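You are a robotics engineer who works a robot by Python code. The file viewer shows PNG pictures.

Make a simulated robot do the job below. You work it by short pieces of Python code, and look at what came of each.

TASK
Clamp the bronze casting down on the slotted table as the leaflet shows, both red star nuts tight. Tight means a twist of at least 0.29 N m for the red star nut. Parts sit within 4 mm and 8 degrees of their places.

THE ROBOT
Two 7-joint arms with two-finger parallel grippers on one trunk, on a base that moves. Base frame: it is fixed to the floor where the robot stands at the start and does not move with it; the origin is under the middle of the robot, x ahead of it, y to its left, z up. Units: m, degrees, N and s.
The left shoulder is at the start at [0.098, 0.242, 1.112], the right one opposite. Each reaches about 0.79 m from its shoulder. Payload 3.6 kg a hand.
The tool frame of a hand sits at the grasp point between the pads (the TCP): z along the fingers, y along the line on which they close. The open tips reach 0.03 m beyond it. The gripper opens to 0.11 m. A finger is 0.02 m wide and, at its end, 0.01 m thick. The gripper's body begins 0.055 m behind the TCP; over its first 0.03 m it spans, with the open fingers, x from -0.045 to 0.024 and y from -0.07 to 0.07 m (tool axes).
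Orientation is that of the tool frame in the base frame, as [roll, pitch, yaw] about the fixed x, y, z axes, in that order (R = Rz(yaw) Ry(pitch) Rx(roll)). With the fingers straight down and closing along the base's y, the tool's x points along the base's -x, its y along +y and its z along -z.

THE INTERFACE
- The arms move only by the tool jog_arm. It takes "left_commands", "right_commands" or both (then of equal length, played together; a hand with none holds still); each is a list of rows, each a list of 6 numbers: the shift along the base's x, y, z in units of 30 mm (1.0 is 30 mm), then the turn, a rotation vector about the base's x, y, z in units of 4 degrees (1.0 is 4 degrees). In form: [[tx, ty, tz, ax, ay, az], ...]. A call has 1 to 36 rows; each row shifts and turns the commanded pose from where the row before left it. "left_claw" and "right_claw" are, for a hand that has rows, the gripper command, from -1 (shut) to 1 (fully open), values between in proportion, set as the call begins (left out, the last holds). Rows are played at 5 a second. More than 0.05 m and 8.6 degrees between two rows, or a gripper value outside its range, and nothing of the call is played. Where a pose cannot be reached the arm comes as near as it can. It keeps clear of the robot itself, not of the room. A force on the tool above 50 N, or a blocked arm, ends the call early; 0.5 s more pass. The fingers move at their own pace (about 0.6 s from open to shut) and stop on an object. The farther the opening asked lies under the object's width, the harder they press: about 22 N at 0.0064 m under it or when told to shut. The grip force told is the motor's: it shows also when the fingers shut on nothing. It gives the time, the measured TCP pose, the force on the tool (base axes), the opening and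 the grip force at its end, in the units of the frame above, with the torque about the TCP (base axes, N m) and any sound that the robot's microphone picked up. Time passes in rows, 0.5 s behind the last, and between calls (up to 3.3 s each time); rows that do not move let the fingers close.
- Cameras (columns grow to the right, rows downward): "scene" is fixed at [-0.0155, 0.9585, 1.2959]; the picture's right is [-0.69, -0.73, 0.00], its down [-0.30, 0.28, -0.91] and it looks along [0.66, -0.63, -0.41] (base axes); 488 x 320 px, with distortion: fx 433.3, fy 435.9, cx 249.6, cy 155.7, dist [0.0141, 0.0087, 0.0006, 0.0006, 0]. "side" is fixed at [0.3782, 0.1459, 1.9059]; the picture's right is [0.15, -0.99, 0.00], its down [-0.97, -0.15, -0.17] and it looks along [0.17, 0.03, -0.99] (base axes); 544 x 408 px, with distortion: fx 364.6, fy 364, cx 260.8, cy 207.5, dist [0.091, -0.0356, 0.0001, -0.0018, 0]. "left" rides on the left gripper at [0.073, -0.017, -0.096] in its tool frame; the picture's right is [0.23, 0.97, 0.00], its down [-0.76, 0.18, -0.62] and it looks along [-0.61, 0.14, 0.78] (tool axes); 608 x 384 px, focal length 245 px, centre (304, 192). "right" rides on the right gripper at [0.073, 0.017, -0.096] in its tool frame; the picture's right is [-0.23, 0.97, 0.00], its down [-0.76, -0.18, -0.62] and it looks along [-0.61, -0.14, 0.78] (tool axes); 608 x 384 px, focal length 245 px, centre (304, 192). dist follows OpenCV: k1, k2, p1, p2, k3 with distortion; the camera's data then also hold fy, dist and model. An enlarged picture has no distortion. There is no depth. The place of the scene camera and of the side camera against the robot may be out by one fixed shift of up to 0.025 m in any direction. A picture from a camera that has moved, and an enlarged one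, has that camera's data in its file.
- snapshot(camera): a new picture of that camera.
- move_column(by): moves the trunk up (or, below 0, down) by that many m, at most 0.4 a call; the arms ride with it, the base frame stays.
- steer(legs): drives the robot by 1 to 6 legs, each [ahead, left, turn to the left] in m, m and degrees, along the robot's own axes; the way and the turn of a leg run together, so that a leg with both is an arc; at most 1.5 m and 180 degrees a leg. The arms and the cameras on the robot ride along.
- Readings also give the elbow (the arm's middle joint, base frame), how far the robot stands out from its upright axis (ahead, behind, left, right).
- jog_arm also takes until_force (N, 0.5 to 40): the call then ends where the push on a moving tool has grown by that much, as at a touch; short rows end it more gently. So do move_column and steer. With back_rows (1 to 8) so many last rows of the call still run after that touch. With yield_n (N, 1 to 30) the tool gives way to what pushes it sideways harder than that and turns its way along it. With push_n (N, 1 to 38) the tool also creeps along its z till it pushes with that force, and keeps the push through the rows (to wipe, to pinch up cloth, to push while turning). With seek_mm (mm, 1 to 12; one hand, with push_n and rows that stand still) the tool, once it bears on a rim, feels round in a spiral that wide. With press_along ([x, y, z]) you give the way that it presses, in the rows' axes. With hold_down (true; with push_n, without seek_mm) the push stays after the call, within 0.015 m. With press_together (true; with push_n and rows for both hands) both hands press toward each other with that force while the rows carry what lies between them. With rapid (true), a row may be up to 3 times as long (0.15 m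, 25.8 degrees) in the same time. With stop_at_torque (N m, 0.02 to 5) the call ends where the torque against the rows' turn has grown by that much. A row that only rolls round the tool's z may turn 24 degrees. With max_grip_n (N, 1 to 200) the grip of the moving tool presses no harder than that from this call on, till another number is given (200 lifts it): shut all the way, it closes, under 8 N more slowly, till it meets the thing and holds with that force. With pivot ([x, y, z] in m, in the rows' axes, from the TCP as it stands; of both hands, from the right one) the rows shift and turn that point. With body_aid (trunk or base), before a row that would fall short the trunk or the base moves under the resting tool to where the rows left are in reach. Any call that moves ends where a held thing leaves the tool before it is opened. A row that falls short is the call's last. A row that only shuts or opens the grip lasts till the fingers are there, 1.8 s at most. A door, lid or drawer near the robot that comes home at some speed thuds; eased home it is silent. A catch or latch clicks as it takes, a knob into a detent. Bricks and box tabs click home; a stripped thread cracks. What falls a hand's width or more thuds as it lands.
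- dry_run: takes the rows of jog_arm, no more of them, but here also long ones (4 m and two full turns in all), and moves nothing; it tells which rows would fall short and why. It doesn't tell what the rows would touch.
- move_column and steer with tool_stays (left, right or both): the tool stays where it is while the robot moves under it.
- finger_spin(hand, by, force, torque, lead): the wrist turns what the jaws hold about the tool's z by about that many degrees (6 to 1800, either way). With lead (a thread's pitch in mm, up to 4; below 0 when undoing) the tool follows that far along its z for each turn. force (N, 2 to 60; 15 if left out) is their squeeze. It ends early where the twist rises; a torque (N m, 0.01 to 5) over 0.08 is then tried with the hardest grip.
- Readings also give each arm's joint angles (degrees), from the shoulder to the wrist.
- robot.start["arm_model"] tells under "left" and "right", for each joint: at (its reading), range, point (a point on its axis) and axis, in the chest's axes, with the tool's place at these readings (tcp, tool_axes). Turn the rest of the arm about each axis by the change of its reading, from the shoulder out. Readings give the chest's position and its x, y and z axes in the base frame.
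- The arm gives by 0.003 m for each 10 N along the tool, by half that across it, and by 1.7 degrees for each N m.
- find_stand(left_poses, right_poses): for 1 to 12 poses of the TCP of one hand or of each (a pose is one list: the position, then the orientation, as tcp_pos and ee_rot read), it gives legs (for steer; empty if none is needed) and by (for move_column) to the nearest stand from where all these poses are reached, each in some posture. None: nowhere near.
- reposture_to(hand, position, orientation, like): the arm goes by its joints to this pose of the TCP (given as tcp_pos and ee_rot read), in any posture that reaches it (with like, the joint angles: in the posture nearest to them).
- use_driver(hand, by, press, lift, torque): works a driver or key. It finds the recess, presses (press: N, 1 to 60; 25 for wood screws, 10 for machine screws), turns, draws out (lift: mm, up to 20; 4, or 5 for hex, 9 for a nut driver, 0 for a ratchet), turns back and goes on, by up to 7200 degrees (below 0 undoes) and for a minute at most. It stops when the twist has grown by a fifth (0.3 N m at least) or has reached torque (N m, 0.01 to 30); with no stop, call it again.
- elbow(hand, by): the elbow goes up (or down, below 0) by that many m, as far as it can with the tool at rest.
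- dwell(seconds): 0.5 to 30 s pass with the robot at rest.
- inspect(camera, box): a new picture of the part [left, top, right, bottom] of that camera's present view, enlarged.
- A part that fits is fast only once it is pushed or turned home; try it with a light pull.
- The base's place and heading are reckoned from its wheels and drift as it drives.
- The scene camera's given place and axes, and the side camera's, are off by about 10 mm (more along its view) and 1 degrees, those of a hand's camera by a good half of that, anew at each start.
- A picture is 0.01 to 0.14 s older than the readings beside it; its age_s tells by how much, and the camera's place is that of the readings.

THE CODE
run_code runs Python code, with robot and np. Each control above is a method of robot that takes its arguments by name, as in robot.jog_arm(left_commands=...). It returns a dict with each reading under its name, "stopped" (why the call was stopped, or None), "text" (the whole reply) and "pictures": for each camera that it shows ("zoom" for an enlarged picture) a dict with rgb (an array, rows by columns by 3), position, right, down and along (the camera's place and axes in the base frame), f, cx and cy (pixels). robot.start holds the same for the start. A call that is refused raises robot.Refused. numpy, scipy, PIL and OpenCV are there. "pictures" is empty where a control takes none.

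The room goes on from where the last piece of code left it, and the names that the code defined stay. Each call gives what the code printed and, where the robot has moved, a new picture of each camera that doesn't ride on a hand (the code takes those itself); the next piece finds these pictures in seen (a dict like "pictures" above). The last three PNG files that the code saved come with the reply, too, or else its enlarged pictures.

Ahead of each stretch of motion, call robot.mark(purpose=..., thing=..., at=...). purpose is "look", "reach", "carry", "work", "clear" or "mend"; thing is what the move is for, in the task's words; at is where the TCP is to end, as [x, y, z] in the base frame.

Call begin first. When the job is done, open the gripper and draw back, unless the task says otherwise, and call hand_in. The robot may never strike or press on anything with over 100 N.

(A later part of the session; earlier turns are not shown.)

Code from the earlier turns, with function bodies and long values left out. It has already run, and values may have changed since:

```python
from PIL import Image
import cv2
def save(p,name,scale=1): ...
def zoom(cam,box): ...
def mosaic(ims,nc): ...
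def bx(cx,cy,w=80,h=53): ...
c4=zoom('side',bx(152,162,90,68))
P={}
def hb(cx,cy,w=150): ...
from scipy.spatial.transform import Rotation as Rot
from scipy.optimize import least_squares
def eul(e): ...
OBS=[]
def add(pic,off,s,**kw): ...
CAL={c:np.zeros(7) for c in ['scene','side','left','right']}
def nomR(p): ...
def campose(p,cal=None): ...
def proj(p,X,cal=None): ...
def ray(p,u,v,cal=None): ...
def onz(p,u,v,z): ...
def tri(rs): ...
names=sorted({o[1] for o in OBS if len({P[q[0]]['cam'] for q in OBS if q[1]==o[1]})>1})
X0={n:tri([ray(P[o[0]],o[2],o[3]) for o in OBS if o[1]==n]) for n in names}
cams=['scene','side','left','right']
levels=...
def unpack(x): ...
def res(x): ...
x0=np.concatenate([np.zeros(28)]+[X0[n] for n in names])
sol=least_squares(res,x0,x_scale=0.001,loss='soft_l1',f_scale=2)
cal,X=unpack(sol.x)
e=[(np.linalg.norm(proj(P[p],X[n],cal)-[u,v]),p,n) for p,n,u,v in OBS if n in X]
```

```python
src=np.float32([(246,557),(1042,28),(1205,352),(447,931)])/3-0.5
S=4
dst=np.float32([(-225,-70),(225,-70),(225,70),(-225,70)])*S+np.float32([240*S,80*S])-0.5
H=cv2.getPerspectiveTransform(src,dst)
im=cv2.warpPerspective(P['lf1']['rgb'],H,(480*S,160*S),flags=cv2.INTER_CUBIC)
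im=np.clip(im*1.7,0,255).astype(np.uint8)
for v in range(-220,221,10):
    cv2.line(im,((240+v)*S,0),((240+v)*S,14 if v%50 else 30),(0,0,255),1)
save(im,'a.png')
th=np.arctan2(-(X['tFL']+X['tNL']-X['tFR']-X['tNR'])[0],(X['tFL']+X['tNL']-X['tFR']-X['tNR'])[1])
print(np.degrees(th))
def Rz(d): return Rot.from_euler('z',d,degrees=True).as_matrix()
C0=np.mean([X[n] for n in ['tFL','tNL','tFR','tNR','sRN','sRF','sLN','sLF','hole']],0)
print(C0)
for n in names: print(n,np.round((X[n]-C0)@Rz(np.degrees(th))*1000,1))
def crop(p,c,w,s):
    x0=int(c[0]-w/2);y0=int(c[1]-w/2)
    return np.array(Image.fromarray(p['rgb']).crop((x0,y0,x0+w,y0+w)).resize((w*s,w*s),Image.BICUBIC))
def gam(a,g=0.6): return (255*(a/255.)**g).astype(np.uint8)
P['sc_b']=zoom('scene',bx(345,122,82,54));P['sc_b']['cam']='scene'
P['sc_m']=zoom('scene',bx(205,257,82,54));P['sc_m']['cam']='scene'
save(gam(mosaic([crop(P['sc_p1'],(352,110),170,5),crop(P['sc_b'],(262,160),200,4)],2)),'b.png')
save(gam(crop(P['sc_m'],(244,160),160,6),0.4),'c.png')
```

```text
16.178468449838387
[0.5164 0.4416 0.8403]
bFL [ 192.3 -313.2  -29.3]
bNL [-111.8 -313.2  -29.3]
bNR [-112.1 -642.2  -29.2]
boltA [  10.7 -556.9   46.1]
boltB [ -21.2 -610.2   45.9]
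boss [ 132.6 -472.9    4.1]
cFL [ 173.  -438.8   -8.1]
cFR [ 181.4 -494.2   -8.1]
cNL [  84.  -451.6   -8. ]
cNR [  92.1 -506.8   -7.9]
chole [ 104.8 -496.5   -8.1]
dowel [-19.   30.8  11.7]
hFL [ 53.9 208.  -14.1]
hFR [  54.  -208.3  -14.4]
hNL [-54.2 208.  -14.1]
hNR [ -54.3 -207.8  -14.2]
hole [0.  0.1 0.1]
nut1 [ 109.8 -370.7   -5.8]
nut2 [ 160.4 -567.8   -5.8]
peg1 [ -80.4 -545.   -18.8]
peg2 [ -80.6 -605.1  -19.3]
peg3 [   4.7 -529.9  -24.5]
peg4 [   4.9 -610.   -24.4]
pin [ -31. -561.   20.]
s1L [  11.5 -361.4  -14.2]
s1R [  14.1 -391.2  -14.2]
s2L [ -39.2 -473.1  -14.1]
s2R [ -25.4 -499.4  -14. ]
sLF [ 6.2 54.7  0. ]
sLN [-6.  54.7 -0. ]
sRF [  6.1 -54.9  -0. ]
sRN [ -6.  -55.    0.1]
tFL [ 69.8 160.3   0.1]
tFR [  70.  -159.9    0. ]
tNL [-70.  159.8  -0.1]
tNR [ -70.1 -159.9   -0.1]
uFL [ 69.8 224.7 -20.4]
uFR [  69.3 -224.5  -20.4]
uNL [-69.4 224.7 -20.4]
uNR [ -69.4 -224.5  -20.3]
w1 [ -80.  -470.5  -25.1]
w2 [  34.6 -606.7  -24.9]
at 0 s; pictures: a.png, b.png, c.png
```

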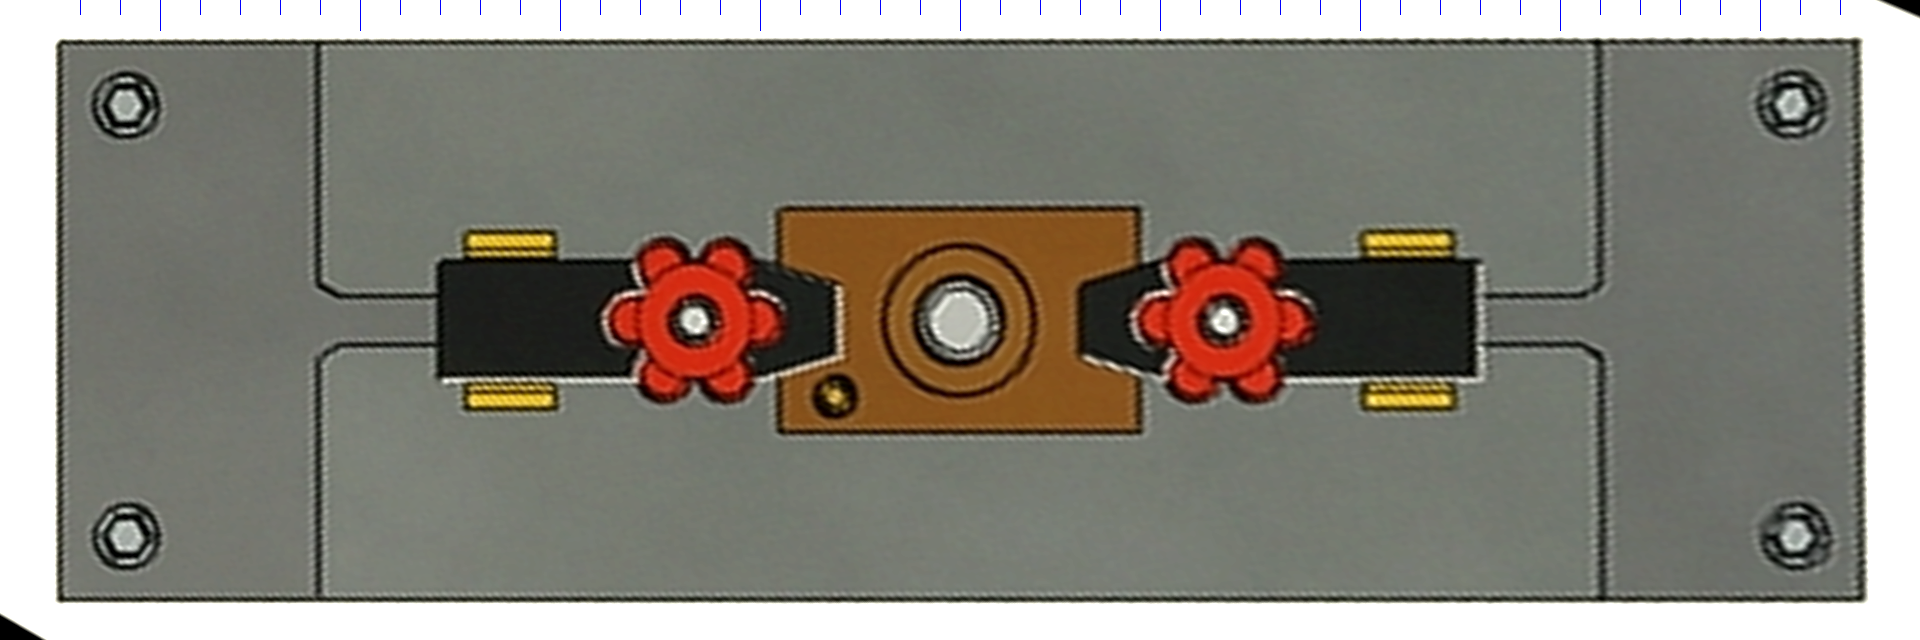

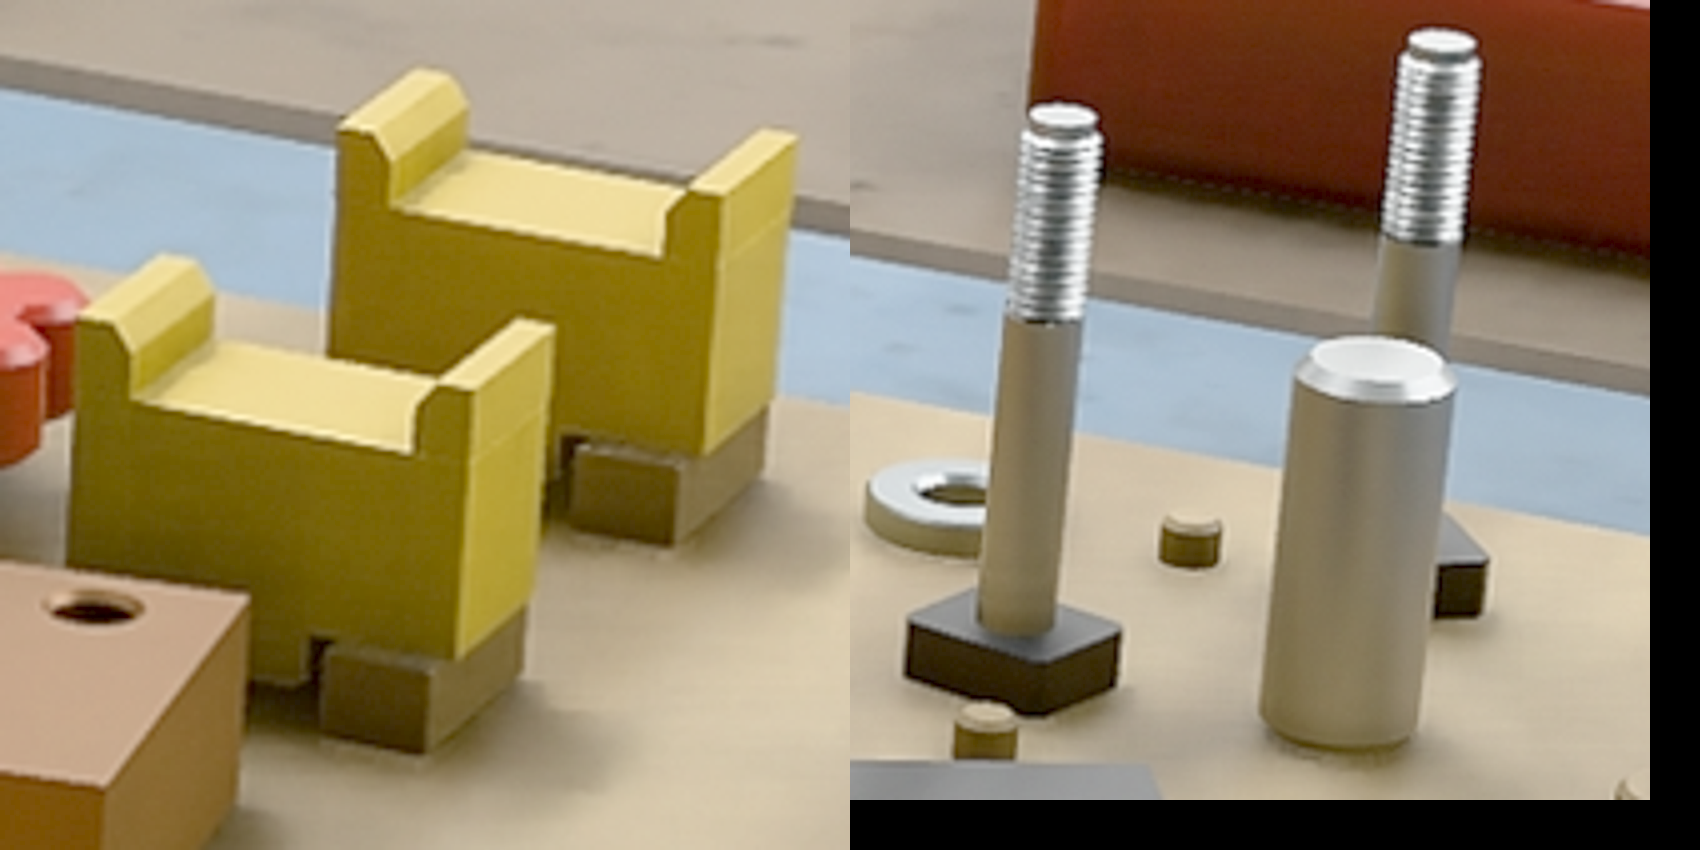

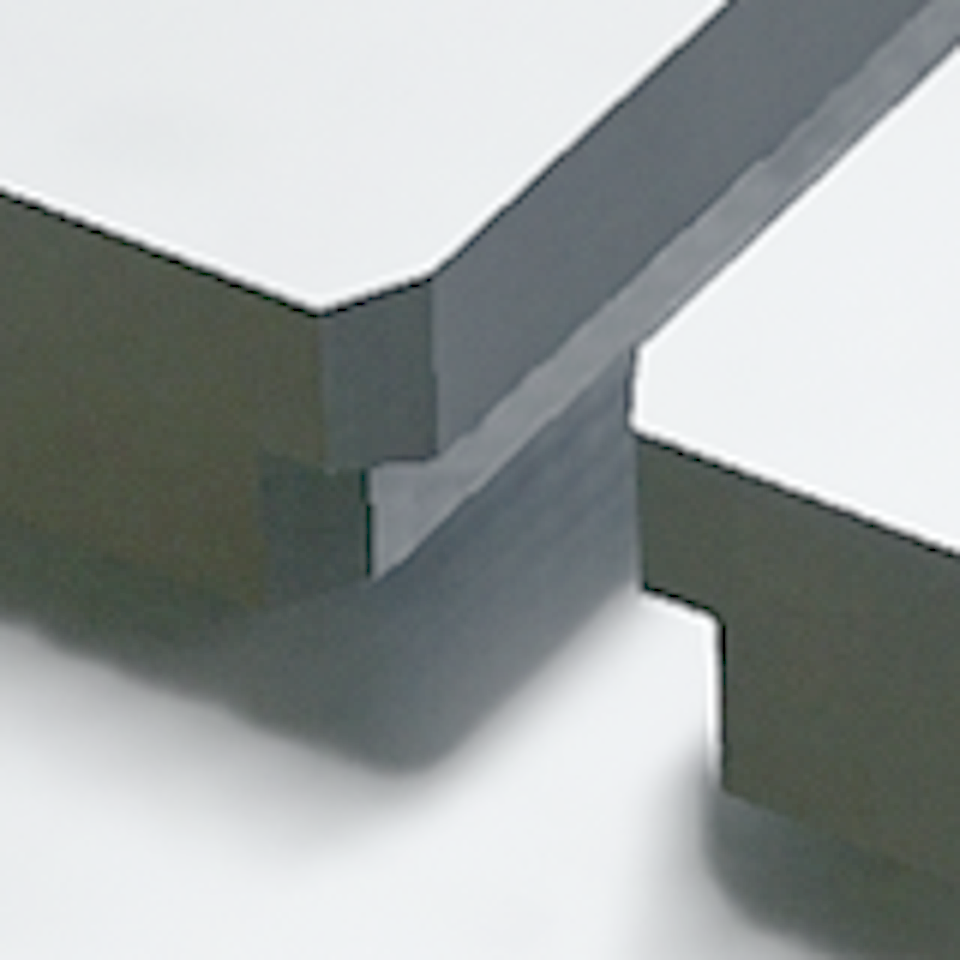

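```python
lib=r'''
import numpy as np, cv2
from scipy.spatial import ConvexHull
from scipy.ndimage import map_coordinates, gaussian_filter
def T6(p):
    T=np.eye(4); T[:3,:3]=Rot.from_euler('xyz',p[3:6],degrees=True).as_matrix(); T[:3,3]=p[:3]; return T
def p6(T): return np.r_[T[:3,3],Rot.from_matrix(T[:3,:3]).as_euler('xyz',degrees=True)]
def ap(T,X): return np.asarray(X)@T[:3,:3].T+T[:3,3]
inv=np.linalg.inv
class M:   # wire model, mm
    def __init__(s,step=1.5): s.p=[];s.t=[];s.sol=[];s.cy=[];s.step=step
    def line(s,a,b,m=1.0):
        a=np.array(a,float);b=np.array(b,float);L=np.linalg.norm(b-a);t=(b-a)/L
        if L<2*m+.2: return
        for d in np.linspace(m,L-m,max(2,int(round(L/s.step)))): s.p.append(a+t*d);s.t.append(t)
    def poly(s,pts,close=True):
        for i in range(len(pts)-(0 if close else 1)): s.line(pts[i],pts[(i+1)%len(pts)])
    def circ(s,c,r,a0=0,a1=360):
        for a in np.radians(np.linspace(a0,a1,max(6,int(np.radians(a1-a0)*r/min(s.step,1.5))),endpoint=False)):
            s.p.append(np.array(c)+r*np.array([np.cos(a),np.sin(a),0]));s.t.append(np.array([-np.sin(a),np.cos(a),0]))
    def hull(s,pts): s.sol.append(np.unique(np.round(ConvexHull(np.array(pts,float)).equations,6),axis=0))
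    def box(s,x0,x1,y0,y1,z0,z1): s.hull([(x,y,z) for x in(x0,x1) for y in(y0,y1) for z in(z0,z1)])
    def cyl(s,x,y,r,z0,z1,sil=True):
        s.hull([(x+r*np.cos(a),y+r*np.sin(a),z) for a in np.arange(24)*np.pi/12 for z in(z0,z1)])
        if sil: s.cy.append((x,y,r,z0,z1))
    def prism(s,xy,z0,z1,top=True,bot=True,vert=True):
        s.hull([(x,y,z) for x,y in xy for z in(z0,z1)])
        if top: s.poly([(x,y,z1) for x,y in xy])
        if bot: s.poly([(x,y,z0) for x,y in xy])
        if vert:
            for x,y in xy: s.line((x,y,z0),(x,y,z1))
    def samples(s,c):
        p=list(s.p);t=list(s.t)
        for x,y,r,z0,z1 in s.cy:
            d=c[:2]-[x,y];D=np.linalg.norm(d)
            if D<1.3*r: continue
            for sg in(1,-1):
                a=np.arctan2(d[1],d[0])+sg*np.arccos(r/D)
                for z in np.arange(z0+1,z1-.5,1.5): p.append([x+r*np.cos(a),y+r*np.sin(a),z]);t.append([0,0,1])
        return np.array(p,float).reshape(-1,3),np.array(t,float).reshape(-1,3)
def rect(a,b): return [(a,b),(-a,b),(-a,-b),(a,-b)]
def hidden(Pw,c,objs):
    h=np.zeros(len(Pw),bool)
    for m,T in objs:
        Ti=inv(T);p=ap(Ti,Pw);d=ap(Ti,c)-p
        for E in m.sol:
            a=p@E[:,:3].T+E[:,3]+0.12; b=d@E[:,:3].T
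            b=np.where(np.abs(b)<1e-9,1e-9,b); t=-a/b
            t0=np.max(np.where(b<0,t,0),1).clip(0,None); t1=np.min(np.where(b>0,t,1),1).clip(None,1)
            h|=t1>t0
    return h
def pr(p,Tc,X):
    Y=(np.asarray(X,float)-Tc[:3,3])@Tc[:3,:3]; f=p['f']*FS[p['cam']]
    return np.stack([p['cx']+f*Y[...,0]/Y[...,2],p['cy']+f*Y[...,1]/Y[...,2]],-1)
def prep(p):
    if 'g' not in p:
        a=p['rgb'].astype(np.float32); p['g']=gaussian_filter(a,(0.7,0.7,0))
        b=gaussian_filter(a,(1.5,1.5,0))
        m=(b[...,1]>1.2*b[...,0]+3)&(b[...,1]>1.04*b[...,2]+1)
        m=cv2.morphologyEx(m.astype(np.uint8),cv2.MORPH_OPEN,np.ones((5,5),np.uint8))
        p['m']=cv2.dilate(m,np.ones((7,7),np.uint8))>0
def vis(p,Tc,m,T,objs):
    prep(p); c=Tc[:3,3]
    pl,tl=m.samples(ap(inv(T),c)); Pw=ap(T,pl)
    uv=pr(p,Tc,Pw);H,W=p['m'].shape
    ok=(uv[:,0]>4)&(uv[:,0]<W-4)&(uv[:,1]>4)&(uv[:,1]<H-4)&((Pw-c)@Tc[:3,2]>10)
    pl,tl,Pw,uv=pl[ok],tl[ok],Pw[ok],uv[ok]
    if len(pl):
        ok=~hidden(Pw,c,objs)&~p['m'][uv[:,1].astype(int),uv[:,0].astype(int)]
        pl,tl,Pw,uv=pl[ok],tl[ok],Pw[ok],uv[ok]
    return pl,tl,uv
def match(p,Tc,m,T,objs,rng,thr=4):
    pl,tl,uv=vis(p,Tc,m,T,objs)
    if len(pl)==0: return pl,uv,uv
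    t=pr(p,Tc,ap(T,pl+0.05*tl))-uv; t/=np.linalg.norm(t,axis=1)[:,None]; n=np.c_[-t[:,1],t[:,0]]
    s=np.arange(-rng-1,rng+1.01,0.5); G=0
    for k in(-1,0,1):
        q=uv[:,None]+n[:,None]*s[None,:,None]+k*t[:,None]-0.5
        G=G+np.stack([map_coordinates(p['g'][...,c],[q[...,1],q[...,0]],order=1,mode='nearest') for c in range(3)],-1)/3
    g=np.linalg.norm(G[:,2:]-G[:,:-2],axis=2)/1.73; s=s[1:-1]
    pk=np.zeros_like(g); pk[:,1:-1]=g[:,1:-1]*((g[:,1:-1]>=g[:,2:])&(g[:,1:-1]>=g[:,:-2]))
    i=np.argmax(pk*np.exp(-0.5*(s/(0.8*rng))**2),1); j=np.arange(len(i)); ok=pk[j,i]>thr
    i=i.clip(1,len(s)-2); a,b,c=g[j,i-1],g[j,i],g[j,i+1]
    o=s[i]+0.5*np.clip(0.5*(a-c)/np.minimum(a-2*b+c,-1e-6),-1,1)
    return pl[ok],(uv+n*o[:,None])[ok],n[ok]
def fit(x0,build,use,prior=None,rngs=(8,4,2.5,2),quiet=False):
    # build(x)->(list of (pic,Tc), dict name->(model,T))
    x=np.array(x0,float)
    for rng in rngs:
        cs,ob=build(x); Ms=[]
        for i,(p,Tc) in enumerate(cs):
            for n in use:
                mm=match(p,Tc,*ob[n],list(ob.values()),rng)
                if len(mm[0]): Ms.append((i,n)+mm)
        def rs(x,pri=True):
            cs,ob=build(x)
            r=[np.sum((pr(cs[i][0],cs[i][1],ap(ob[n][1],pl))-uv)*nn,1) for i,n,pl,uv,nn in Ms]
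            if pri and prior is not None: r.append(np.repeat(prior(x)/2,16))
            return np.concatenate(r)
        so=least_squares(rs,x,loss='cauchy',f_scale=max(0.5,rng/4),diff_step=None,max_nfev=25); x=so.x
    r=rs(x,False)
    if not quiet: print('fit n',len(r),'med',round(float(np.median(np.abs(r))),2),'in',round(float(np.mean(np.abs(r)<1)),2))
    return x
def overlay(p,Tc,ob,s=2,use=None,g=1):
    im=cv2.resize(p['rgb'],None,fx=s,fy=s,interpolation=cv2.INTER_CUBIC)
    if g!=1: im=gam(im,g)
    for n in use or ob:
        for u,v in vis(p,Tc,*ob[n],list(ob.values()))[2]:
            cv2.circle(im,(int((u*s-.5)*16),int((v*s-.5)*16)),14,(0,255,255) if n.startswith('nut') else (255,0,255),-1,cv2.LINE_AA,4)
    return im
def wray(p,Tc,u,v):
    f=p['f']*FS[p['cam']]; d=Tc[:3,:3]@np.array([(u-p['cx'])/f,(v-p['cy'])/f,1]); return Tc[:3,3],d/np.linalg.norm(d)
def wz(p,Tc,u,v,z,ax=2):
    t,d=wray(p,Tc,u,v); return t+d*(z-t[ax])/d[ax]
'''
exec(lib)
FS={c:1.0 for c in cams}
TBW0=T6(np.r_[C0*1000,0,0,np.degrees(th)])
def oldT(p):
    t,R,f=campose(p);T=np.eye(4);T[:3,:3]=R;T[:3,3]=t*1000;return inv(TBW0)@T
TC={c:oldT(P[k]) for c,k in zip(cams,['sc_p1','sd_p1','L0','R0'])}
np.set_printoptions(precision=2)
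def r_(k,u,v,off=(0,0),s=1): return wray(P[k],TC[P[k]['cam']],(u-off[0])/s,(v-off[1])/s)
for a,b in zip([(1336,314),(1413,304),(1358,461),(1436,450),(1577,284),(1654,274),(1602,431),(1680,420)],[(77,321),(162,256),(472,393),(556,324),(337,130),(417,69),(721,197),(799,134)]):
    print(tri([r_('sd_p2',*a,(952,0),1.75),r_('sc_p1',*b,(-267*5,-25*5),5)]))
def z_(k,u,v,z,off=(0,0),s=1,ax=2): return wz(P[k],TC[P[k]['cam']],(u-off[0])/s,(v-off[1])/s,z,ax)
print('mouth')
for q in [(322,316),(330,470),(260,450),(265,600),(632,432),(641,592),(717,617),(722,792)]: print(z_('sc_m',*q,160,(-164*6,-80*6),6,1))
print(z_('sc_m',433,275,0,(-164*6,-80*6),6),z_('sc_m',372,578,-20,(-164*6,-80*6),6))
print('strap1')
for q in [(301,953),(402,931),(364,1222),(467,1200),(376,1129),(414,1121),(391,1193),(430,1184)]: print(z_('sd_p3',*q,-14,(0,717.5),1.75))
print(tri([r_('sd_p3',398,1291,(0,717.5),1.75),r_('sc_p3',1654,1030,(976,642),2)]),tri([r_('sd_p3',459,1278,(0,717.5),1.75),r_('sc_p3',1672,999,(976,642),2)]))
print('headA')
for q in [(1398,907),(1459,990),(1392,983)]: print(z_('sd_p4',*q,-23,(952,717.5),1.75))
print('headB')
for q in [(1628,983),(1578,1033),(1633,1081),(1681,1031)]: print(z_('sd_p4',*q,-23,(952,717.5),1.75))
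```

```text
[ 122.06 -529.67    9.26]
[ 122.06 -551.87    9.61]
[  77.91 -528.42    9.87]
[  77.89 -550.76   10.46]
[ 121.97 -599.38    9.5 ]
[ 121.86 -621.58    9.98]
[  77.78 -598.49    9.9 ]
[  77.76 -620.9    10.38]
mouth
[  9.01 160.    -0.52]
[  9.03 160.    -9.69]
[ 13.23 160.   -10.11]
[ 13.45 160.   -19.23]
[ -9.14 160.    -0.43]
[ -9.25 160.    -9.84]
[-13.67 160.    -9.58]
[-13.53 160.   -20.07]
[  5.82 155.24   0.  ] [ 10.51 155.2  -20.  ]
strap1
[  11.23 -361.7   -14.  ]
[  13.86 -391.34  -14.  ]
[ -68.13 -368.25  -14.  ]
[ -65.69 -398.09  -14.  ]
[ -42.17 -375.52  -14.  ]
[ -41.29 -386.57  -14.  ]
[ -60.92 -377.05  -14.  ]
[ -59.8  -388.38  -14.  ]
[ -87.68 -375.91  -23.1 ] [ -86.18 -393.65  -23.09]
headA
[  24.19 -550.4   -23.  ]
[  -2.46 -563.64  -23.  ]
[   2.11 -544.78  -23.  ]
headB
[  -6.76 -612.47  -23.  ]
[ -19.45 -595.46  -23.  ]
[ -35.43 -608.6   -23.  ]
[ -22.73 -625.03  -23.  ]
at 0 s; pictures: none, as the robot has not moved
```

```python
def m_table():
    m=M(3)
    m.box(-70,70,-225,225,-40,-20)
    m.box(-70,70,-55,55,-20,0)
    for a in(1,-1):
        m.line((70*a,-160,0),(70*a,160,0))
        m.line((-6,55*a,0),(6,55*a,0))
        for b in(1,-1):
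            up=[(6*a,55*b),(6*a,155*b),(9*a,160*b),(70*a,160*b),(70*a,55*b)]
            lo=[(10.5*a,55*b),(10.5*a,155*b),(13.5*a,160*b),(70*a,160*b),(70*a,55*b)]
            m.prism(up,-10,0,0,0,0); m.prism(lo,-20,-10,0,0,0)
            m.step=1.5
            m.poly([(x,y,0) for x,y in up[:4]],False)
            m.line((70*a,160*b,0),(70*a,160*b,-20))
            m.step=3
    m.step=1
    m.circ((0,0,0),11.2)
    m.cyl(-19,31,4,0,10.5)
    return m
def m_cast():
    m=M(); m.prism(rect(45,28),0,22,bot=False); m.cyl(0,0,19,22,33.5); m.circ((0,0,34),11.2); m.circ((-31,-19,22),5.3); return m
def m_pin(r=10,h=50):
    m=M(); m.cyl(0,0,r,2,h-2); m.circ((0,0,h),r-2); m.circ((0,0,h-2),r); return m
def m_bolt(a=11,b=9.75,hh=7,h=76):
    m=M(1); c=1.5
    m.prism([(a,b-c),(a-c,b),(-a+c,b),(-a,b-c),(-a,-b+c),(-a+c,-b),(a-c,-b),(a,-b+c)],0,hh,vert=False)
    m.cyl(0,0,5,hh,h-26); m.cyl(0,0,5,h-26,h-2,False); m.circ((0,0,h),4); return m
def m_heel():
    m=M(); m.box(-22,22,-11,11,0,22); m.box(-5.5,5.5,-11,11,-6,0)
    for a in(1,-1):
        pf=[(22*a,22),(22*a,30),(18.5*a,30),(16*a,27),(16*a,22)]
        m.hull([(x,y,z) for x,z in pf for y in(-11,11)])
        m.poly([(22*a,-11,0),(22*a,-11,30),(22*a,11,30),(22*a,11,0)])
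        m.line((-16,11*a,22),(16,11*a,22)); m.line((18.5*a,-11,30),(18.5*a,11,30))
        for b in(1,-1): m.line((6*a,11*b,0),(22*a,11*b,0))
    return m
def m_strap():  # origin: middle of its slot, nose along +x
    m=M(); m.box(-64,16,-15,15,0,16)
    m.hull([(16,y,z) for y in(-15,15) for z in(0,16)]+[(36,y,z) for y in(-9,9) for z in(0,7)])
    m.poly([(-64,-15,16),(16,-15,16),(16,15,16),(-64,15,16)]); m.poly([(16,-15,16),(36,-9,7),(36,9,7),(16,15,16)],False)
    m.poly([(-64,-15,0),(16,-15,0),(36,-9,0),(36,9,0),(16,15,0),(-64,15,0)])
    for y in(-1,1): m.line((-64,15*y,0),(-64,15*y,16)); m.line((36,9*y,0),(36,9*y,7))
    m.poly([(x-1,y,16) for x,y in rect(9.5,5.75)]); return m
def m_wash():
    m=M(); m.cyl(0,0,13,0,5); m.circ((0,0,5),12.7); m.circ((0,0,5),6.3); return m
def m_nut(R=16.5,r=6.5,z0=11,z1=24):
    m=M(1); m.cyl(0,0,15,z0,z1,False); m.cyl(0,0,11,0,z0,False); m.circ((0,0,z1),6.2)
    for k in range(6):
        x,y=R*np.cos(k*np.pi/3),R*np.sin(k*np.pi/3); m.cyl(x,y,r,z0+1,z1-1); m.circ((x,y,z1-1),r,k*60-85,k*60+90); m.circ((x,y,z0+1),r,k*60-85,k*60+90)
    return m
def m_board():
    m=M(5); m.box(-158,158,-170.5,170.5,-10,0); m.poly([(x,y,-.3) for x,y in rect(157.8,170.3)]); return m
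MOD=dict(table=m_table(),cast=m_cast(),pin=m_pin(),boltA=m_bolt(),boltB=m_bolt(),heel1=m_heel(),heel2=m_heel(),strap1=m_strap(),strap2=m_strap(),w1=m_wash(),w2=m_wash(),nut1=m_nut(),nut2=m_nut())
def dirv(a): return np.array([np.cos(np.radians(a)),np.sin(np.radians(a))])
POSE=dict(table=[0,0,0,0,0,0],cast=[132.6,-472.9,-30,0,0,8.2],pin=[-31,-561,-30,0,0,0],boltA=[10.7,-556.9,-30,0,0,-14],boltB=[-21.2,-610.2,-30,0,0,-52],heel1=[100,-540.2,-20,0,0,-1.5],heel2=[100,-610,-20,0,0,-1],
 strap1=[*(np.array([12.7,-376.4])+64*dirv(185)),-30,0,0,185],strap2=[*(np.array([-32.3,-486.2])+64*dirv(27.7)),-30,0,0,27.7],w1=[-80,-470.5,-30,0,0,0],w2=[34.6,-606.7,-30,0,0,0],nut1=[109.8,-370.7,-30,0,0,0],nut2=[160.4,-567.8,-30,0,0,-24])
POSE={k:np.array(v,float) for k,v in POSE.items()}
def world(**kw):
    o={k:(MOD[k],T6(POSE[k])) for k in POSE}
    for k,v in kw.items(): o[k]=v if isinstance(v,tuple) else (MOD[k],v if np.ndim(v)==2 else T6(v))
    return o
keys0=[k for k in P if not k.startswith('lf') and k not in('L0','R0')]
def cs0(ks=None): return [(P[k],TC[P[k]['cam']]) for k in ks or keys0]
import time;t0=time.time()
for n in ['boltA','boltB']:
    def b(x): return cs0(),world(**{n:np.r_[x[:2],-30,0,0,x[2]]})
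    for dims in [(11,9.75),(9.75,11),(10,10)]:
        MOD[n]=m_bolt(*dims); print(n,dims,fit(POSE[n][[0,1,5]],b,[n],rngs=(4,3,3)))
    MOD[n]=m_bolt()
for n in POSE:
    if n=='table':continue
    def b(x): return cs0(),world(**{n:np.r_[x[:3],0,0,x[3]]})
    x=fit(POSE[n][[0,1,2,5]],b,[n],prior=lambda x:(x-POSE[n][[0,1,2,5]])/[3,3,3,10 if n not in('pin','w1','w2') else .01],rngs=(4,2.5,2));POSE[n][[0,1,2,5]]=x;print(n,x)
print(time.time()-t0)
save(mosaic([overlay(P[k],TC[P[k]['cam']],world(),2) for k in ['sd_p2','sd_p4','sc_p1','sc_p2']],2),'a.png')
save(mosaic([overlay(P[k],TC[P[k]['cam']],world(),2) for k in ['L_f','L_d']],1),'b.png')
```

```text
fit n 1231 med 0.42 in 0.71
boltA (11, 9.75) [  11.07 -557.45  -15.54]
fit n 1186 med 0.54 in 0.64
boltA (9.75, 11) [  10.77 -557.04  -17.86]
fit n 1198 med 0.53 in 0.68
boltA (10, 10) [  11.   -557.45  -14.85]
fit n 698 med 0.61 in 0.57
boltB (11, 9.75) [ -20.96 -610.97  -42.8 ]
fit n 773 med 0.47 in 0.69
boltB (9.75, 11) [ -21.06 -610.79  -52.17]
fit n 722 med 0.5 in 0.64
boltB (10, 10) [ -20.99 -610.94  -52.49]
fit n 1778 med 0.25 in 0.97
cast [ 132.61 -472.97  -29.98    8.29]
fit n 820 med 0.35 in 0.93
pin [ -30.91 -561.31  -29.64   -0.  ]
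fit n 1225 med 0.36 in 0.83
boltA [  10.79 -557.06  -29.09  -16.71]
fit n 644 med 0.34 in 0.75
boltB [ -21.49 -610.04  -29.09  -40.06]
fit n 963 med 0.27 in 0.93
heel1 [  99.96 -540.33  -20.04   -0.18]
fit n 826 med 0.25 in 0.95
heel2 [ 100.01 -610.31  -20.07    0.06]
fit n 1657 med 0.2 in 0.94
strap1 [ -50.96 -381.99  -29.99  184.87]
fit n 2728 med 0.22 in 0.94
strap2 [  24.14 -456.39  -29.92   28.13]
fit n 686 med 0.67 in 0.64
w1 [ -79.83 -470.58  -30.03   -0.  ]
fit n 471 med 0.63 in 0.69
w2 [  35.4  -606.52  -29.96   -0.  ]
fit n 992 med 0.62 in 0.72
nut1 [ 110.24 -370.75  -30.35   -0.29]
fit n 578 med 0.65 in 0.79
nut2 [ 160.31 -568.23  -30.64  -23.93]
2.6018264293670654
at 0 s; pictures: b.png
```

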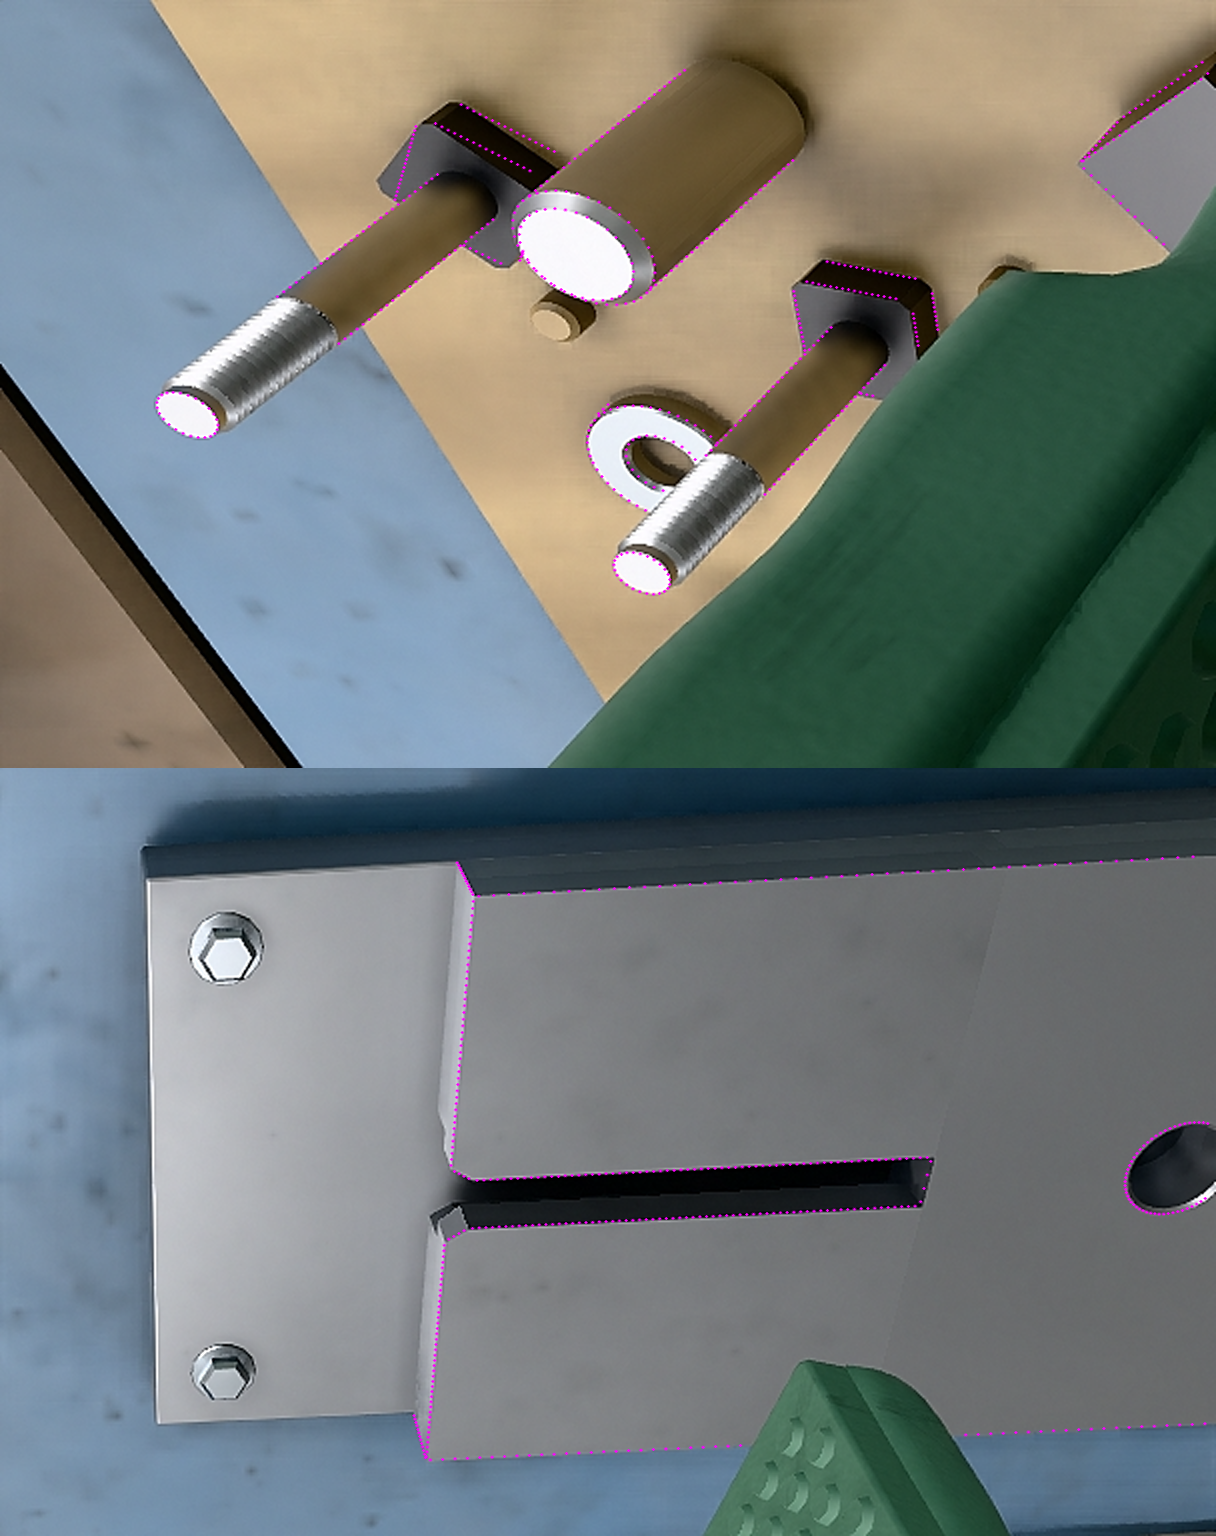

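```python
POSE['boltB'][5]=38
def scaled(T,s): return T@np.diag([*s,1])
for n in ['boltA','boltB']:
    mh=M(1); a,b_,c=11,9.75,1.5
    mh.prism([(a,b_-c),(a-c,b_),(-a+c,b_),(-a,b_-c),(-a,-b_+c),(-a+c,-b_),(a-c,-b_),(a,-b_+c)],0,8,vert=False); mh.cyl(0,0,5,8,76,False)
    def b(x): return cs0(),world(**{n:(mh,scaled(T6(np.r_[x[:2],-30,0,0,x[2]]),x[3:6]/[11,9.75,8]))})
    print(n,fit(np.r_[POSE[n][[0,1,5]],11,9.75,8],b,[n],rngs=(4,3,2)))
    MOD[n]=m_bolt(11,9.5,8,76.3)
    def b(x): return cs0(),world(**{n:np.r_[x[:3],0,0,x[3]]})
    POSE[n][[0,1,2,5]]=fit(POSE[n][[0,1,2,5]],b,[n],rngs=(4,3,2)); print(POSE[n])
def ovc(k,n,w=110,s=5,dz=0,g=0.7):
    p=P[k];Tc=p.get('Tc',TC[p['cam']]);c=pr(p,Tc,POSE[n][:3]+[0,0,dz]);im=overlay(p,Tc,world(),s,g=g)
    return np.array(Image.fromarray(im).crop((int(c[0]-w/2)*s,int(c[1]-w/2)*s,(int(c[0]-w/2)+w)*s,(int(c[1]-w/2)+w)*s)))
save(mosaic([ovc('sd_p4','boltA',dz=20),ovc('sd_p4','boltB',dz=20),ovc('sd_p1','nut1',dz=20),ovc('sc_p4','nut1',dz=12),ovc('sc_p3','w1'),ovc('sc_p1','heel1',dz=12)],3),'a.png')
```

```text
fit n 685 med 0.23 in 0.99
boltA [  10.94 -557.28  -16.28   10.95    9.76    8.01]
fit n 1223 med 0.29 in 0.96
[  10.89 -557.12  -29.95    0.      0.    -15.88]
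fit n 384 med 0.34 in 0.85
boltB [ -20.92 -610.59   36.55   11.24    9.63    8.  ]
fit n 775 med 0.32 in 0.92
[ -21.43 -610.13  -29.45    0.      0.     37.24]
at 0 s; pictures: a.png
```

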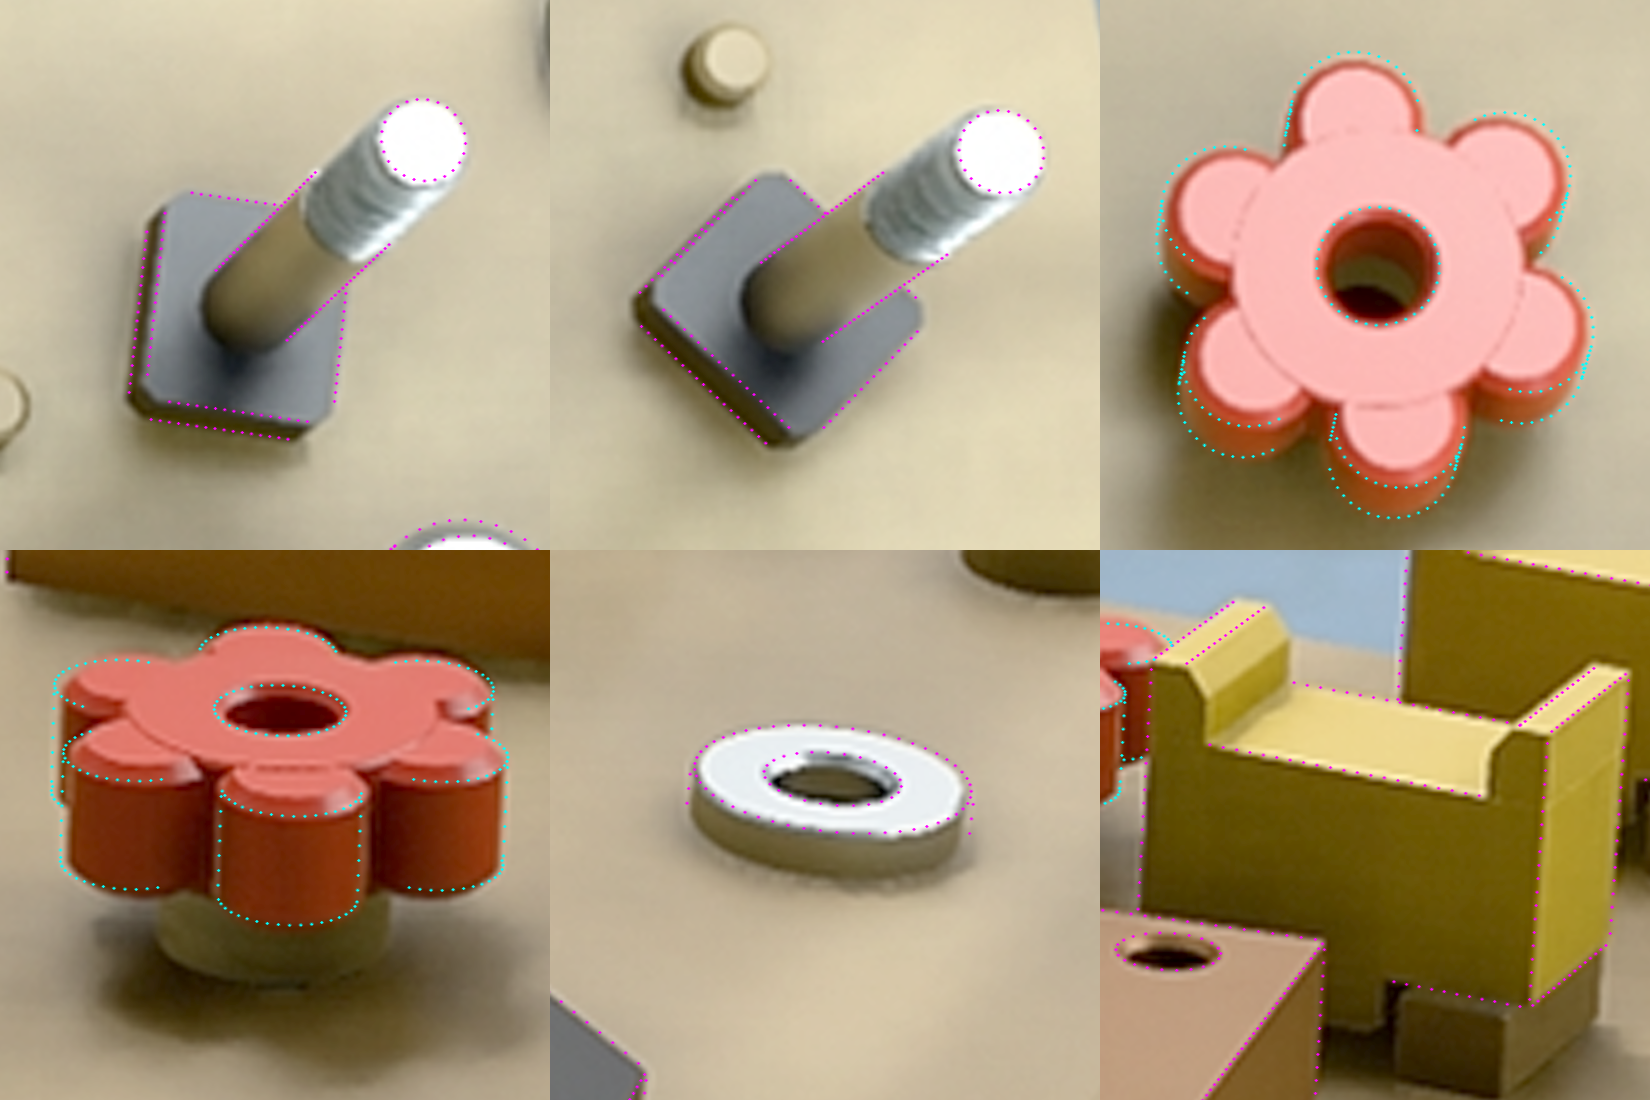

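```python
def m_wash():
    m=M(1); m.cyl(0,0,12.5,0,4.7); m.circ((0,0,4.8),12.3); m.circ((0,0,5),6.2); return m
for n in('w1','w2'): MOD[n]=m_wash()
for n in('nut1','nut2'): MOD[n]=m_nut(15.5,6.5,10,24)
for n in('boltA','boltB'): MOD[n]=m_bolt(11,9.7,8,76)
MOD['board']=m_board(); POSE['board']=np.array([40,-477.7,-30,0,0,0.])
def b(x): return cs0(),world(board=scaled(T6(np.r_[x[:2],-30,0,0,x[2]]),[x[3]/157.8,x[4]/170.3,1]))
xb=fit([40,-477.7,0,159,172],b,['board'],rngs=(8,5,3,2));print(xb)
m=M(5); m.box(-xb[3],xb[3],-xb[4],xb[4],-10,-.3); m.poly([(x,y,-.3) for x,y in rect(xb[3],xb[4])]); MOD['board']=m; POSE['board']=np.r_[xb[:2],-30,0,0,xb[2]]
parts=[n for n in POSE if n not in('table','board')]
for n in parts: POSE[n][2]=-20 if n.startswith('heel') else -30
def b(x):
    tc={c:TC[c]@T6(x[6*i:6*i+6]) for i,c in enumerate(cams)}
    return [(P[k],tc[P[k]['cam']]) for k in keys0],world(**{n:POSE[n]+np.r_[x[24+3*i:26+3*i],0,0,0,x[26+3*i]] for i,n in enumerate(parts)})
t0=time.time()
sg=np.r_[([5]*3+[1]*3)*4,np.concatenate([[3,3,10 if n not in('pin','w1','w2') else .01] for n in parts])]
x=fit(np.zeros(24+3*len(parts)),b,parts+['table'],prior=lambda x:x/sg,rngs=(2.5,2))
print(time.time()-t0,x[:24].reshape(4,6))
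for i,c in enumerate(cams): TC[c]=TC[c]@T6(x[6*i:6*i+6])
for i,n in enumerate(parts): POSE[n]=POSE[n]+np.r_[x[24+3*i:26+3*i],0,0,0,x[26+3*i]]; print(n,POSE[n])
POSE0={k:v.copy() for k,v in POSE.items()}
P['L_g1']=zoom('left',hb(175,185,200));P['L_g2']=zoom('left',hb(430,225,200))
for k in('L_g1','L_g2'):P[k]['cam']='left'
save(gam(mosaic([P['L_g1']['rgb'],P['L_g2']['rgb']],1)),'a.png',2)
save(zoom('side',bx(415,280,120,90)),'b.png',2)
p=zoom('side',[0,0,544,408]);p['cam']='side';P['sd_all']=p;save(p,'c.png',2.5)
```

```text
Traceback (most recent call last):
  File "code12", line 8, in <module>
    xb=fit([40,-477.7,0,159,172],b,['board'],rngs=(8,5,3,2));print(xb)
ValueError: need at least one array to concatenate
at 0 s; pictures: none, as the robot has not moved
```

```python
def m_board(a,b):
    m=M(5); m.box(-a,a,-b,b,-10,-.3); m.poly([(x,y,-.3) for x,y in rect(a,b)]); return m
MOD['board']=m_board(157.8,170.3)
xb=fit([40,-477.7,0,159,172],b,['board'],rngs=(8,5,3,2));print(xb)
MOD['board']=m_board(xb[3],xb[4]); POSE['board']=np.r_[xb[:2],-30,0,0,xb[2]]
parts=[n for n in POSE if n not in('table','board')]
for n in parts: POSE[n][2]=-20 if n.startswith('heel') else -30
def b(x):
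    tc={c:TC[c]@T6(x[6*i:6*i+6]) for i,c in enumerate(cams)}
    return [(P[k],tc[P[k]['cam']]) for k in keys0],world(**{n:POSE[n]+np.r_[x[24+3*i:26+3*i],0,0,0,x[26+3*i]] for i,n in enumerate(parts)})
t0=time.time()
sg=np.r_[([5]*3+[1]*3)*4,np.concatenate([[3,3,10 if n not in('pin','w1','w2') else .01] for n in parts])]
x=fit(np.zeros(24+3*len(parts)),b,parts+['table'],prior=lambda x:x/sg,rngs=(2.5,2))
print(time.time()-t0,x[:24].reshape(4,6))
for i,c in enumerate(cams): TC[c]=TC[c]@T6(x[6*i:6*i+6])
for i,n in enumerate(parts): POSE[n]=POSE[n]+np.r_[x[24+3*i:26+3*i],0,0,0,x[26+3*i]]; print(n,POSE[n])
POSE0={k:v.copy() for k,v in POSE.items()}
P['L_g1']=zoom('left',hb(175,185,200));P['L_g2']=zoom('left',hb(430,225,200))
for k in('L_g1','L_g2'):P[k]['cam']='left'
save(gam(mosaic([P['L_g1']['rgb'],P['L_g2']['rgb']],1)),'a.png',2)
save(zoom('side',bx(415,280,120,90)),'b.png',2)
p=zoom('side',[0,0,544,408]);p['cam']='side';P['sd_all']=p;save(p,'c.png',2.5)
```

```text
fit n 1101 med 0.24 in 0.97
[  39.74 -477.83   -0.02  159.62  172.08]
fit n 16637 med 0.19 in 0.94
5.214890956878662 [[ 0.14  0.13  0.63  0.   -0.01  0.  ]
 [-0.28 -4.56  0.58 -0.23  0.01 -0.04]
 [-0.19  0.36  1.13  0.08  0.03 -0.01]
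 [-0.29  1.04  0.31  0.12  0.07 -0.07]]
cast [ 132.62 -472.55  -30.      0.      0.      8.34]
pin [ -30.56 -560.99  -30.      0.      0.     -0.  ]
boltA [  11.12 -556.79  -30.      0.      0.    -16.96]
boltB [ -20.88 -610.    -30.      0.      0.     37.27]
heel1 [ 100.05 -539.91  -20.      0.      0.     -0.16]
heel2 [ 100.07 -609.79  -20.      0.      0.      0.12]
strap1 [ -50.81 -381.79  -30.      0.      0.    184.9 ]
strap2 [  24.35 -456.18  -30.      0.      0.     28.14]
w1 [ -79.58 -470.5   -30.      0.      0.     -0.  ]
w2 [  35.53 -606.2   -30.      0.      0.     -0.  ]
nut1 [ 110.03 -370.5   -30.      0.      0.      0.66]
nut2 [ 160.1  -567.29  -30.      0.      0.    -22.51]
at 0 s; pictures: a.png, b.png, c.png
```

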